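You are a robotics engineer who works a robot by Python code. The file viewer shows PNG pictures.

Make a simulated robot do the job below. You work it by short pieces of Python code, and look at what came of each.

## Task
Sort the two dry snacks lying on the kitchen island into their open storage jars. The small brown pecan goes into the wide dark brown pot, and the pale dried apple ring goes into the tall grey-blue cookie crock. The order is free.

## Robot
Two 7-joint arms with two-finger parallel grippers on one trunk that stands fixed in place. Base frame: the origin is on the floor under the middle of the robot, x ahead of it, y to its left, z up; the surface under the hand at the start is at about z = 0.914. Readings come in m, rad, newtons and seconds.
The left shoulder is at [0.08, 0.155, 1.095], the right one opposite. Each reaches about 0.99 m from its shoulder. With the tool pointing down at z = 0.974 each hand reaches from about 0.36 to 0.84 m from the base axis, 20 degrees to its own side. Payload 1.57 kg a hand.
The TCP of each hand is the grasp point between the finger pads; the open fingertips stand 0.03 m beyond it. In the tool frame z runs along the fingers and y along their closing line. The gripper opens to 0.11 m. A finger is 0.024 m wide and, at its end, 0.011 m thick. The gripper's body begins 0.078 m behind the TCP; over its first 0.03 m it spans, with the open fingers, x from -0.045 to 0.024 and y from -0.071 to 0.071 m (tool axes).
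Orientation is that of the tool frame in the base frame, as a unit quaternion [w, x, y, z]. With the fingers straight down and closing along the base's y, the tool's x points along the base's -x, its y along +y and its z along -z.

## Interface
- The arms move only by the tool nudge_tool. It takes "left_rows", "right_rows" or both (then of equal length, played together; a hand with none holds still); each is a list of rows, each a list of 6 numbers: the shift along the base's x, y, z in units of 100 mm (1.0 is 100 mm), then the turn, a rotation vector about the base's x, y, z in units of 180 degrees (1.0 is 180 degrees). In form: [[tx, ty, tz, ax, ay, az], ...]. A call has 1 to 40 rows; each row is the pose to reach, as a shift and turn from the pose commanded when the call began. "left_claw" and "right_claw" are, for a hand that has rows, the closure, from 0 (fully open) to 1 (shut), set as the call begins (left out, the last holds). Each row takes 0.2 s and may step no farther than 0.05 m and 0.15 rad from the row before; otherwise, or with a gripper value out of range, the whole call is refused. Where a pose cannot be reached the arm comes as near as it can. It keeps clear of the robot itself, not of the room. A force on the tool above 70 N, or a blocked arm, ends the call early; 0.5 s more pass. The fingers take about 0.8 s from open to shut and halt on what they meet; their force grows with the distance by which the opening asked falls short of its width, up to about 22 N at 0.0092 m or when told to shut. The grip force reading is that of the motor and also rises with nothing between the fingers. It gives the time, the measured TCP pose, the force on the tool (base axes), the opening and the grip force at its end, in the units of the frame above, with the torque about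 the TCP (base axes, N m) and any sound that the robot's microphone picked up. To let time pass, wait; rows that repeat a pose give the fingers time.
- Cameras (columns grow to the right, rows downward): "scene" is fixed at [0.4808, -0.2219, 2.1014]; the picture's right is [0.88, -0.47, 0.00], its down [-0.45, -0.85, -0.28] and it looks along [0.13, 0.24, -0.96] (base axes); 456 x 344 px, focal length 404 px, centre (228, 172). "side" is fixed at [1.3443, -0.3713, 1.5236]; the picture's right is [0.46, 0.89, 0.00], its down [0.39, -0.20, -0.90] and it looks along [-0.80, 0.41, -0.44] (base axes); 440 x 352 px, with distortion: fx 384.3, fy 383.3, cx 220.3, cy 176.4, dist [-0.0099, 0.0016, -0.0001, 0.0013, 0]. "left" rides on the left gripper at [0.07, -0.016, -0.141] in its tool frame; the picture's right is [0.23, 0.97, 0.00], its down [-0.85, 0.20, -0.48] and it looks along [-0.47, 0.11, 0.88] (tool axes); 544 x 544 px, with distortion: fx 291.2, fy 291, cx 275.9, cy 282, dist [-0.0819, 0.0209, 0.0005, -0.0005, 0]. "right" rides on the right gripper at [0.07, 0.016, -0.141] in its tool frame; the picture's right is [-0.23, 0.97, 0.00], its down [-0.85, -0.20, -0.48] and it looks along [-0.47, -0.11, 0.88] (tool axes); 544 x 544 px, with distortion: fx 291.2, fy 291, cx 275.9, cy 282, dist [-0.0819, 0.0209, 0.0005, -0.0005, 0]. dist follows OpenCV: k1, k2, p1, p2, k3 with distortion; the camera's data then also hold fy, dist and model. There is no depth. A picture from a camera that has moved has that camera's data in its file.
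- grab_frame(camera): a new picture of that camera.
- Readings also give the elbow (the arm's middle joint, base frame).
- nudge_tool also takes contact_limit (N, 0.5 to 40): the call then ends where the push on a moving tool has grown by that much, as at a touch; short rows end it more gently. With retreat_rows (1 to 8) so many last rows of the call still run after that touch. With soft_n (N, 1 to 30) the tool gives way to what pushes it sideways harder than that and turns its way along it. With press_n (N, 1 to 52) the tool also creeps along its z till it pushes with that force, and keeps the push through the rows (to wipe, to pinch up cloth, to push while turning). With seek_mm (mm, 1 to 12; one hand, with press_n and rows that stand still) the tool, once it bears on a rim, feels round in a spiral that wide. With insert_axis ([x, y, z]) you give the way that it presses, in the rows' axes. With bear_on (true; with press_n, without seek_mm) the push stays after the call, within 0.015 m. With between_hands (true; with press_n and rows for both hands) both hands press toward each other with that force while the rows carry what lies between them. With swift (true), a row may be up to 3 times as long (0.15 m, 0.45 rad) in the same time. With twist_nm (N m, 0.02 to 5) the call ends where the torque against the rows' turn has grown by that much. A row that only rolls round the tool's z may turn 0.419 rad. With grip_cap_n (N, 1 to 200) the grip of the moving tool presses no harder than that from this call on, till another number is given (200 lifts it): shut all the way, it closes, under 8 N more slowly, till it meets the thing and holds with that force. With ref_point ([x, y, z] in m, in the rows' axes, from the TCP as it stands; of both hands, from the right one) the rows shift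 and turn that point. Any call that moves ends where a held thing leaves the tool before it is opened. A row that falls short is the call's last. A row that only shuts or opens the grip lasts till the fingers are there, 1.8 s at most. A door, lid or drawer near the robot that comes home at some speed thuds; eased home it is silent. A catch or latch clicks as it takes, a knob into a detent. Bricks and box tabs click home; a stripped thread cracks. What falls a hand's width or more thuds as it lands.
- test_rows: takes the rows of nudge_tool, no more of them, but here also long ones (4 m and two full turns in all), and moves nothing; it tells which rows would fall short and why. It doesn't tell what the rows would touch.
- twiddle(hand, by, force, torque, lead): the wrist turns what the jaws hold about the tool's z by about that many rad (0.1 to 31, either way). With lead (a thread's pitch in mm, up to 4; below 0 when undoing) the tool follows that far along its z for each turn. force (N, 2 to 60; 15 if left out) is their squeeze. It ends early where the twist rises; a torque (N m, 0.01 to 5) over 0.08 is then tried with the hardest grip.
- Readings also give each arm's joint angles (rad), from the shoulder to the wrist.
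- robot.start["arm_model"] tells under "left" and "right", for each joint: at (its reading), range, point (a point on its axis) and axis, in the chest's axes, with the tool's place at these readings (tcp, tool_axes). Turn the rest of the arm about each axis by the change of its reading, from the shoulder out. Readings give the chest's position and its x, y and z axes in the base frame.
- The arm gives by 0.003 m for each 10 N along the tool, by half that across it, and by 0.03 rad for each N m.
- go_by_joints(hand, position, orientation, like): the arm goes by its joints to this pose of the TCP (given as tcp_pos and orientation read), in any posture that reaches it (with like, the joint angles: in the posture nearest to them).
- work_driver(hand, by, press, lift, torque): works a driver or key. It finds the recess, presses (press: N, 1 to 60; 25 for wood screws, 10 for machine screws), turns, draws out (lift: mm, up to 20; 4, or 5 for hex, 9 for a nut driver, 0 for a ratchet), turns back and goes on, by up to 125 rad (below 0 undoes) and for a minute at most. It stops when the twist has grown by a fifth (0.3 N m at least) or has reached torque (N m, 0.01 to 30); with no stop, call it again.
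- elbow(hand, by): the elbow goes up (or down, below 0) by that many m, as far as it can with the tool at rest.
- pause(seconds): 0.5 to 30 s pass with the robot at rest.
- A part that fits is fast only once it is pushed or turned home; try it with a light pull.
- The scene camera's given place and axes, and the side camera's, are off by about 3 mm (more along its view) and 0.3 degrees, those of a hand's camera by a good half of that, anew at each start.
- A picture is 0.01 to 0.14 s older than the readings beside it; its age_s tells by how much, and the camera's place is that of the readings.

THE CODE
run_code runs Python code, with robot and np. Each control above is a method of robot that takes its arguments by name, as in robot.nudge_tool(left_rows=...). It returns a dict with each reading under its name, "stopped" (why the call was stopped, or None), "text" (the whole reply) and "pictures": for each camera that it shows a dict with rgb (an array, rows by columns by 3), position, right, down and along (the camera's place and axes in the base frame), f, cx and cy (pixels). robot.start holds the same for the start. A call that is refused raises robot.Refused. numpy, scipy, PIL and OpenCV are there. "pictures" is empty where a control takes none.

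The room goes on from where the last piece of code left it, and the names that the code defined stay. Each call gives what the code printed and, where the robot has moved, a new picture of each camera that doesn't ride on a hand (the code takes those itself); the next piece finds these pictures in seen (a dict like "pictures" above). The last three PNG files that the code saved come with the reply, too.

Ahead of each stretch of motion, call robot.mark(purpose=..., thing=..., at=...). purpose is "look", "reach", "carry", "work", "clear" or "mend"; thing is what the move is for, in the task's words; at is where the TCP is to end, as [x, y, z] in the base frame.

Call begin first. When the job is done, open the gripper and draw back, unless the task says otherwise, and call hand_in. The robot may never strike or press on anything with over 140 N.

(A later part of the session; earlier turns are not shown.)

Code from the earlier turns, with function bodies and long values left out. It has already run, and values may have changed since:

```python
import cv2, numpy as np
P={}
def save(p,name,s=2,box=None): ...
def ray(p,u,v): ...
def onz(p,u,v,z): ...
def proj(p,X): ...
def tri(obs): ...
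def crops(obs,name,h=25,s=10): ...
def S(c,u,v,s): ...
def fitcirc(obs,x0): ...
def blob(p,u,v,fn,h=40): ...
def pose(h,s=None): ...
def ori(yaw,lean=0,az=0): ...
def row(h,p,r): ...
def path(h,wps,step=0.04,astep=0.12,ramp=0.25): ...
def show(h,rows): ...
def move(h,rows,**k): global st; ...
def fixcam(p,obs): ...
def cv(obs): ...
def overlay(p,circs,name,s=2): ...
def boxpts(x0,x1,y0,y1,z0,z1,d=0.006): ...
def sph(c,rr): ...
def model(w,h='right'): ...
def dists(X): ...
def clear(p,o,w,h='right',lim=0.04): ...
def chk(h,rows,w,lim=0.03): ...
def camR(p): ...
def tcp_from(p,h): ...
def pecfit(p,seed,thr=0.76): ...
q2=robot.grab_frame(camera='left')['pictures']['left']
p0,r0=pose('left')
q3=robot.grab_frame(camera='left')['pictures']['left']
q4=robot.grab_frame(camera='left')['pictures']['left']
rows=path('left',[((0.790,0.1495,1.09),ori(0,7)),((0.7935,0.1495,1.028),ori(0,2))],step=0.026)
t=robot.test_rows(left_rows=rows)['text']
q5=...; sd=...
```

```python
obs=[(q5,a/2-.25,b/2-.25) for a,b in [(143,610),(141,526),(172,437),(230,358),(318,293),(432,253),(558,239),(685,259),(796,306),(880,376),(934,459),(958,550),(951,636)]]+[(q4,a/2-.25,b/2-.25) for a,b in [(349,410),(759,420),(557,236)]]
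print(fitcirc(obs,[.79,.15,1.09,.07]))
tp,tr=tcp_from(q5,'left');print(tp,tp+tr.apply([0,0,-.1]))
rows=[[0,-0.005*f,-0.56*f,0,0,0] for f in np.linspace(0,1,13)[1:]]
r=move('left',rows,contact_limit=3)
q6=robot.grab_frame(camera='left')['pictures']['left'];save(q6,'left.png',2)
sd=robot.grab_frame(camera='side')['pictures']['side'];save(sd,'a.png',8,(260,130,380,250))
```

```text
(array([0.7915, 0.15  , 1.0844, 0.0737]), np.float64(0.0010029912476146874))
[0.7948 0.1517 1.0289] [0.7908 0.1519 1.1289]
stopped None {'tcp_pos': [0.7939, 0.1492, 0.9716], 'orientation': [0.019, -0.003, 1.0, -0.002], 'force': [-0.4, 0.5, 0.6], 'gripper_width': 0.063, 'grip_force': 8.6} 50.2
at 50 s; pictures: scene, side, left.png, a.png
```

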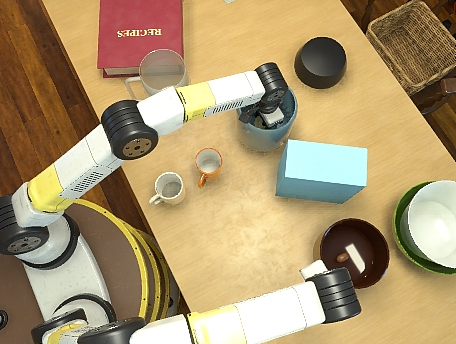

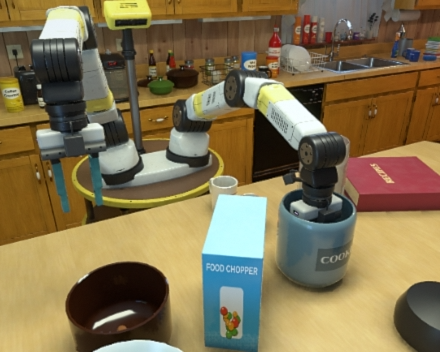

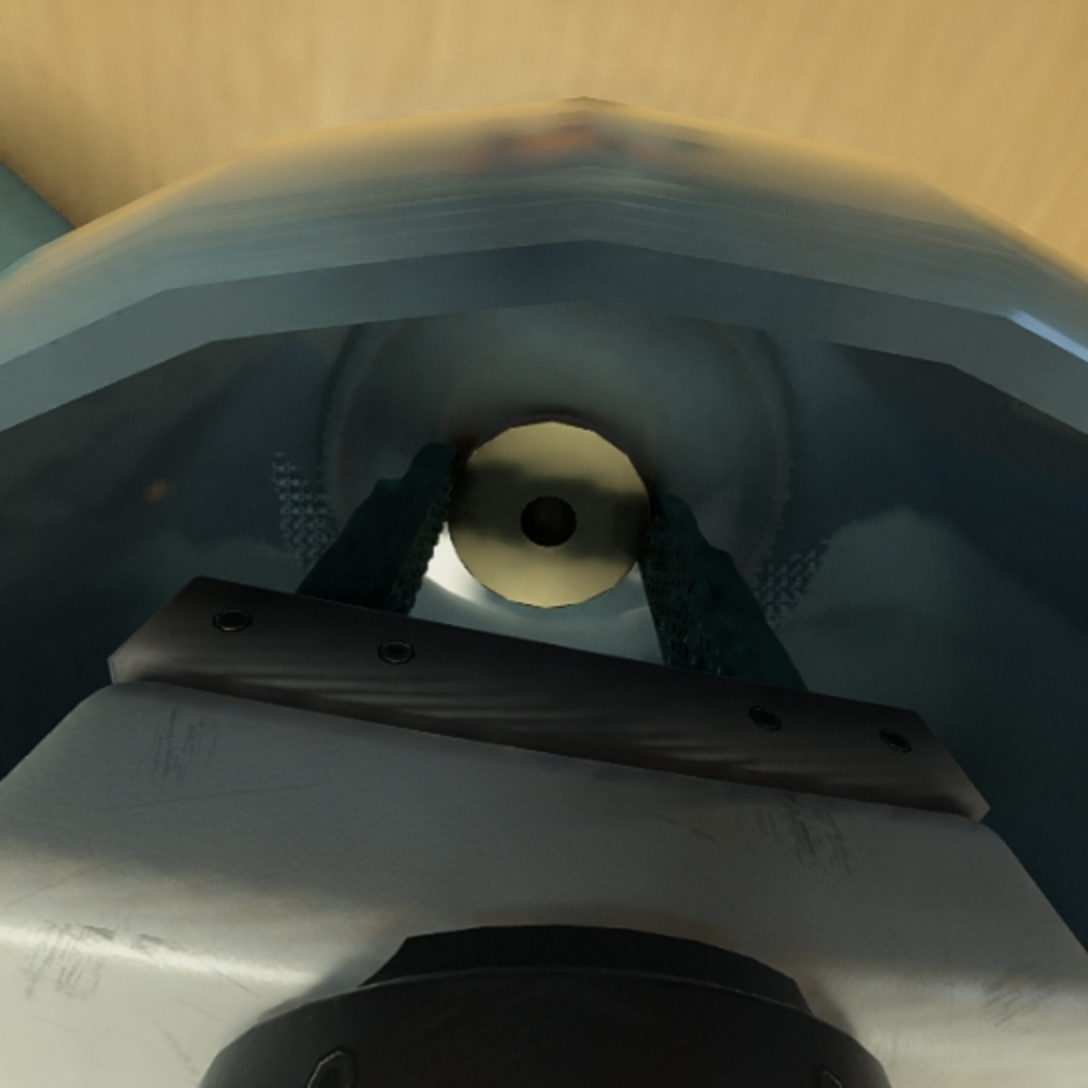

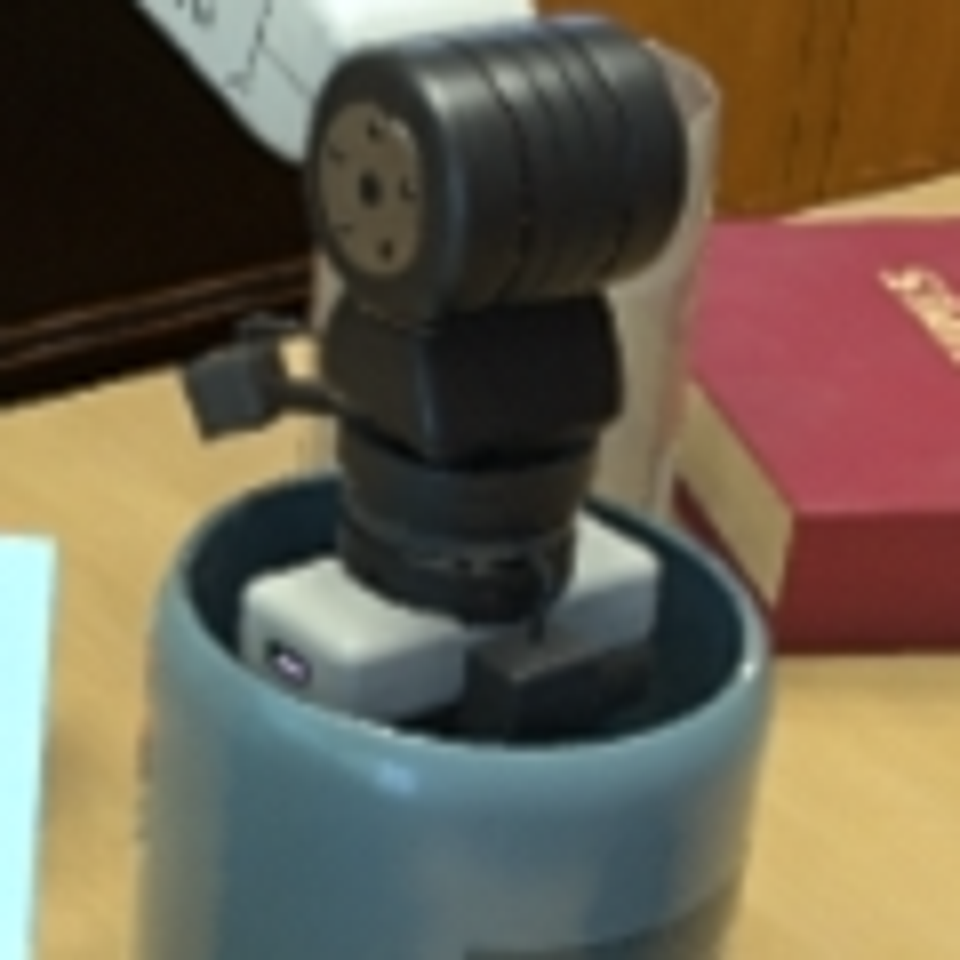

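```python
p0,r0=pose('left')
rows=path('left',[(p0+[0,0,0.055],r0),((0.790,0.1495,1.09),ori(0,7)),((0.778,0.1495,1.15),ori(0,13))],step=0.03)
chk('left',rows,0.078);t=robot.test_rows(left_rows=rows)['text'];print(t)
robot.mark(purpose='clear',thing='pale dried apple ring',at=[0.62,0.14,1.24])
r=move('left',[[0]*6],claw=1-0.078/0.11)
if 'every row' in t and r['stopped'] is None:
    r=move('left',rows)
q7=robot.grab_frame(camera='left')['pictures']['left'];save(q7,'left.png',2)
```

```text
8 {'fing-crock': (0.0147, 0), 'body-crock': (0.0042, 0), 'cam-crock': (0.0139, 0)}
every row is in reach
stopped None {'tcp_pos': [0.7941, 0.1491, 0.9717], 'orientation': [0.019, -0.003, 1.0, -0.002], 'force': [-0.1, -0.7, 0.0], 'gripper_width': 0.0779, 'grip_force': 0.0} 51.0
stopped None {'tcp_pos': [0.7787, 0.1495, 1.1498], 'orientation': [0.112, 0.001, 0.994, -0.001], 'force': [0.0, 0.0, -0.4], 'gripper_width': 0.0779, 'grip_force': 0.0} 53.1
at 53 s; pictures: scene, side, left.png
```

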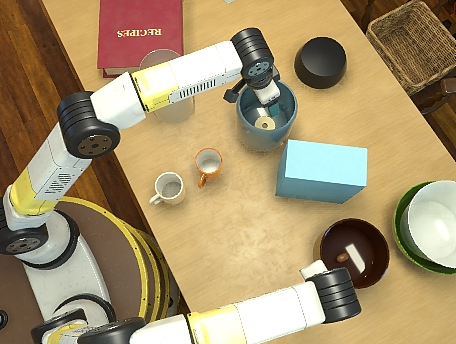

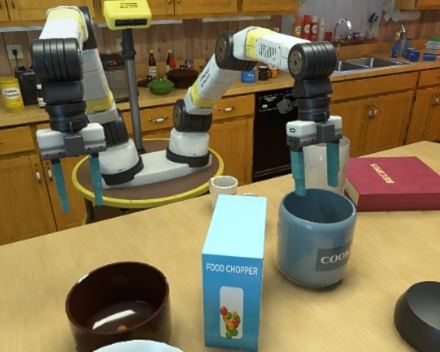

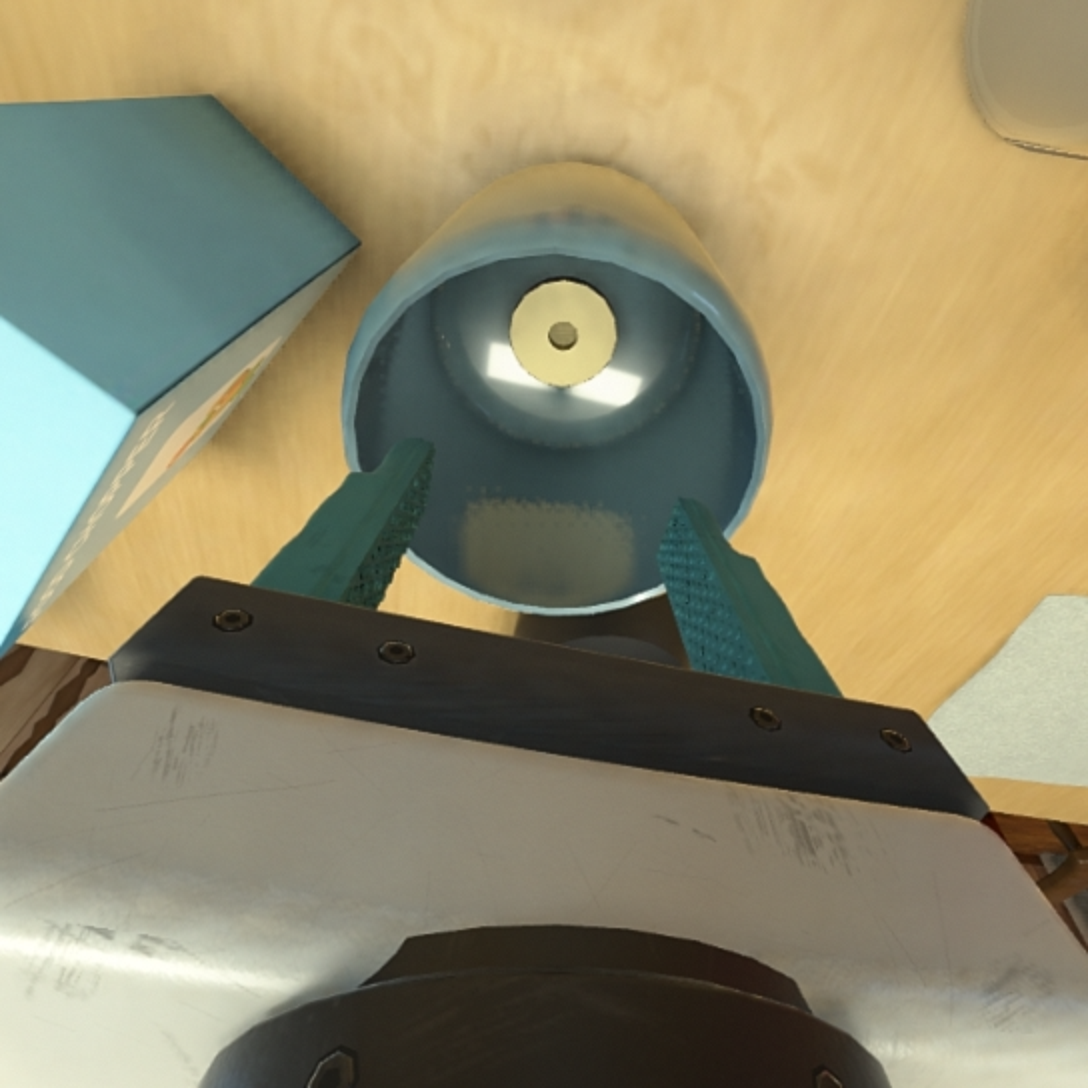

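```python
rows=path('left',[((0.735,0.148,1.19),ori(0,12)),((0.62,0.14,1.24),ori(0,6))],step=0.04)
chk('left',rows,0.11,0.06)
r=move('left',rows,claw=0.0,right_rows=[[0]*6]*len(rows),right_claw=0.0)
print(r['right_gripper_width'])
sc=robot.grab_frame(camera='scene')['pictures']['scene'];save(sc,'a.png',3)
sd=robot.grab_frame(camera='side')['pictures']['side']
mix=lambda a,b:{'rgb':((a['rgb'].astype(int)+b['rgb'])//2).astype(np.uint8)}
save(mix(sc,P['scene']),'b.png',3);save(mix(sd,P['side']),'c.png',2)
```

```text
7 {'fing-box': (0.058, 0), 'fing-crock': (0.0341, 0)}
stopped None {'tcp_pos': [0.6194, 0.1411, 1.2395], 'orientation': [0.055, -0.003, 0.998, -0.001], 'force': [0.4, -0.1, -0.1], 'gripper_width': 0.1101, 'grip_force': 0.0} 54.9
0.1101
at 55 s; pictures: scene, side, a.png, b.png, c.png
```

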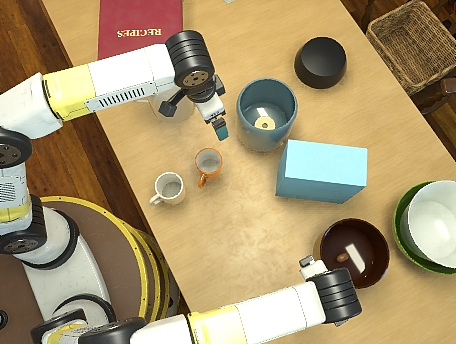

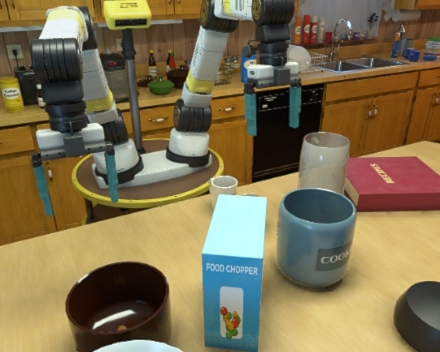

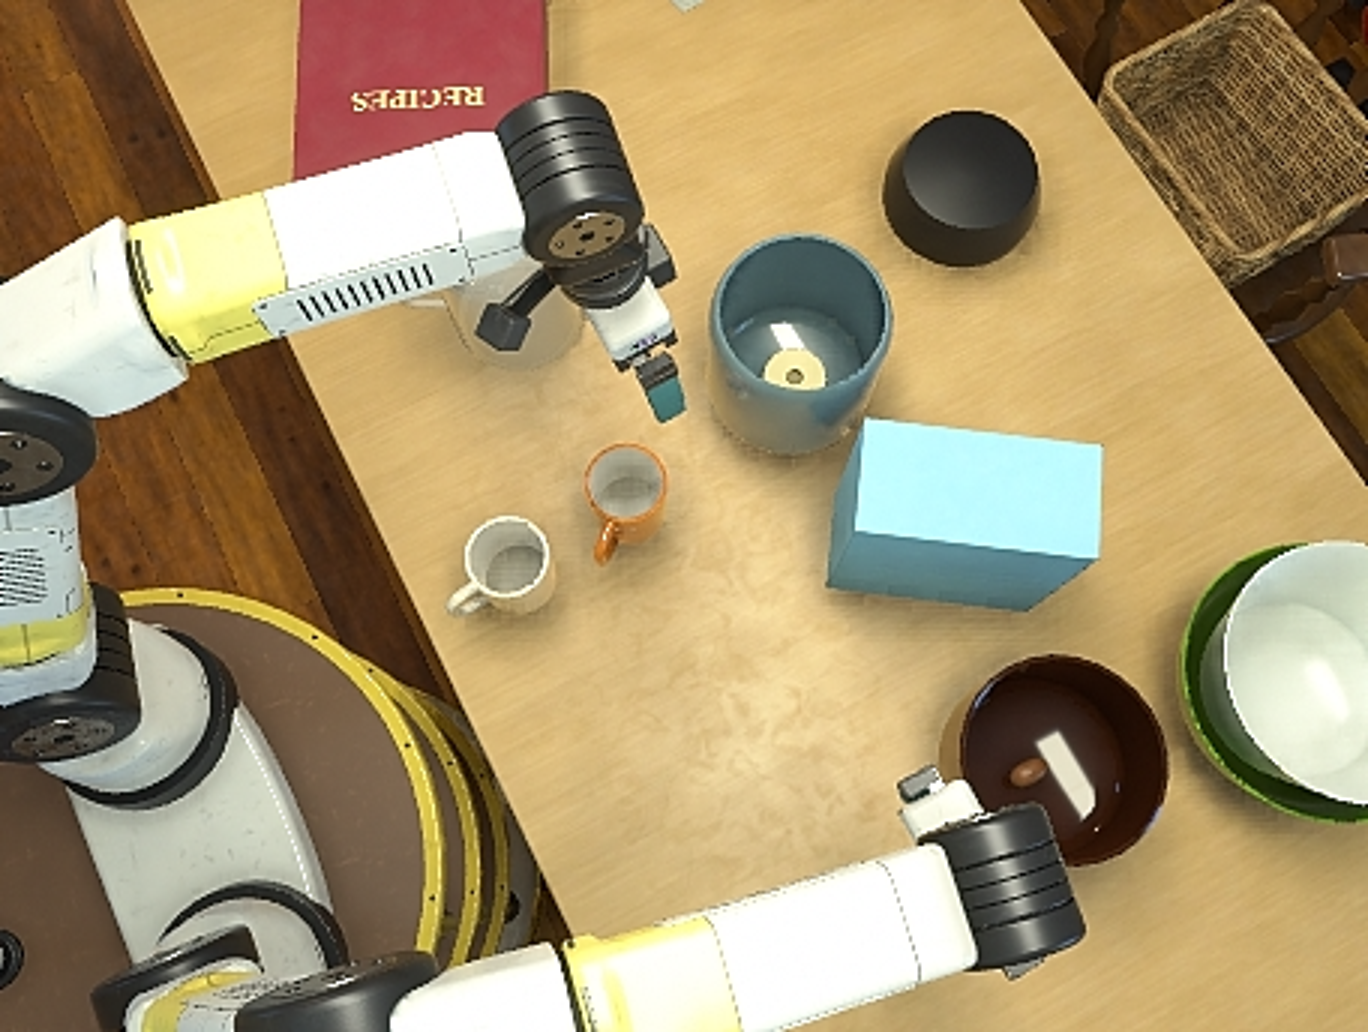

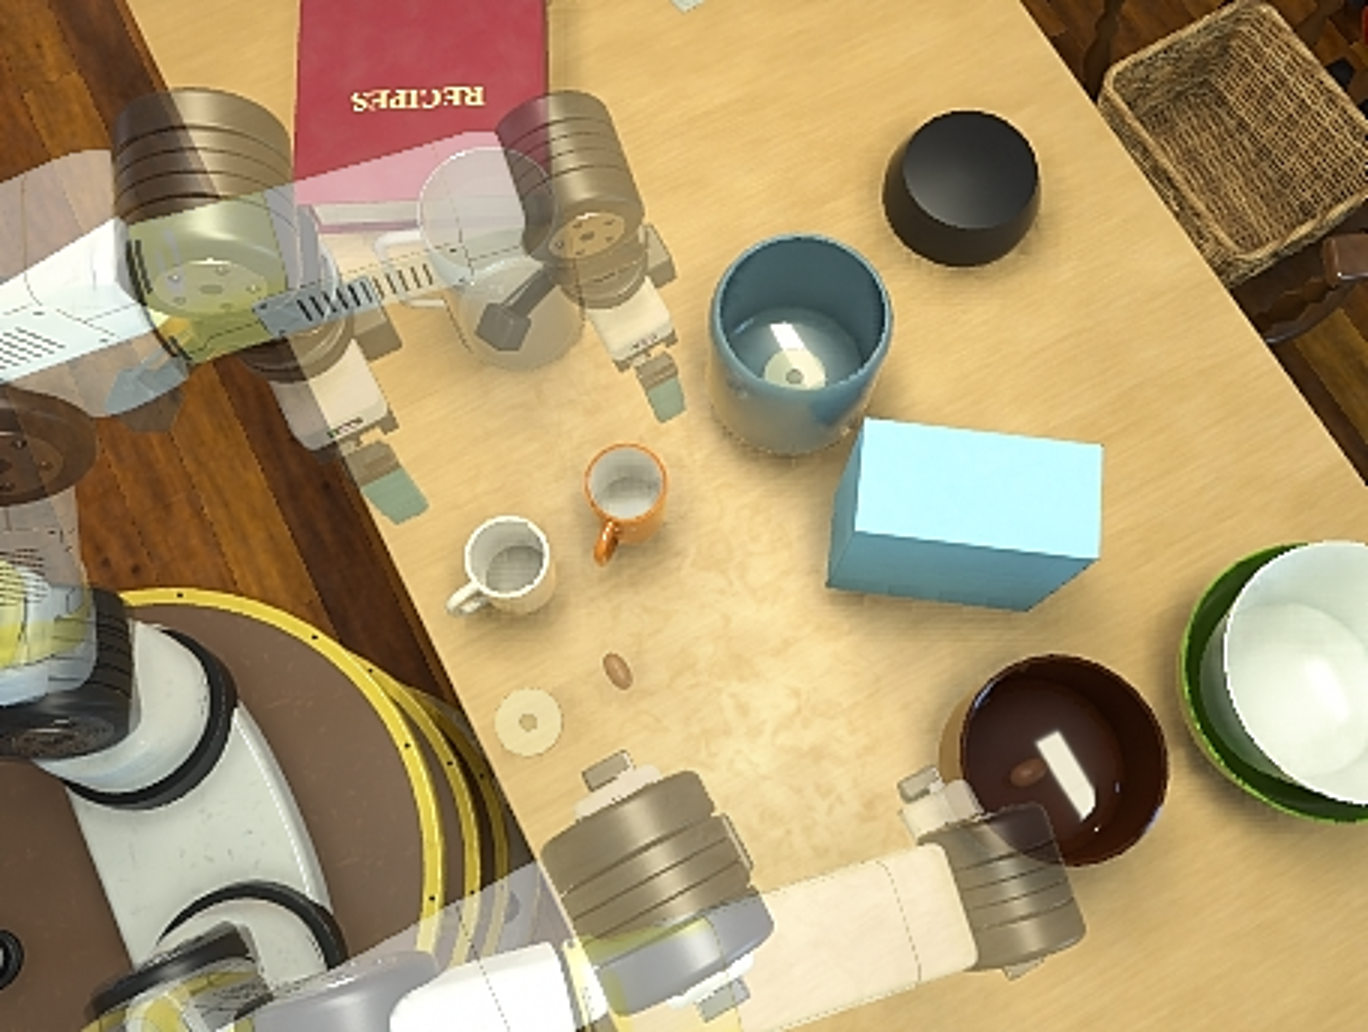

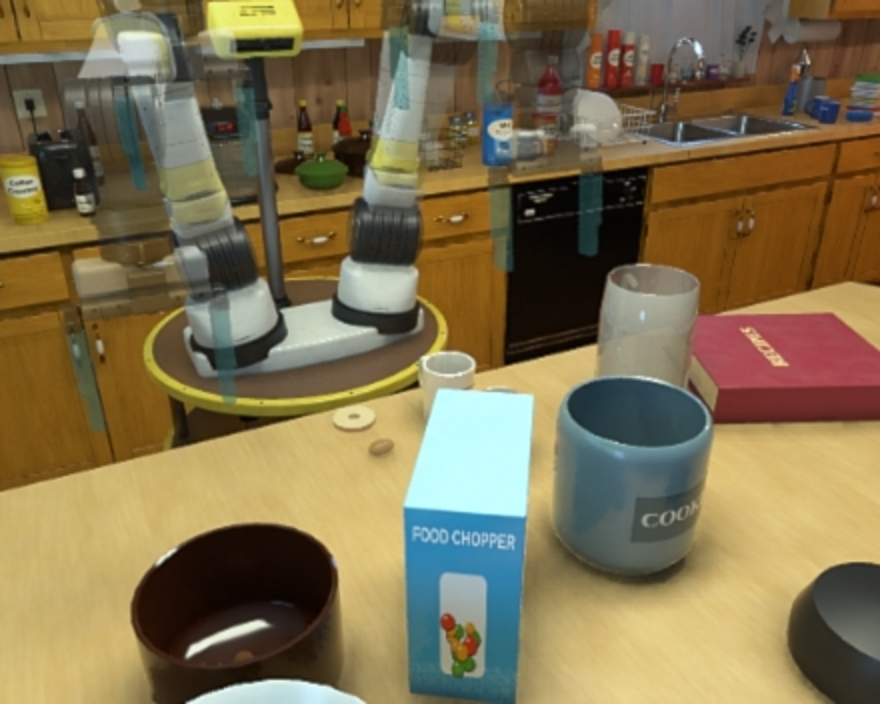

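Request:
hand_in()

```text
Handed in.
```

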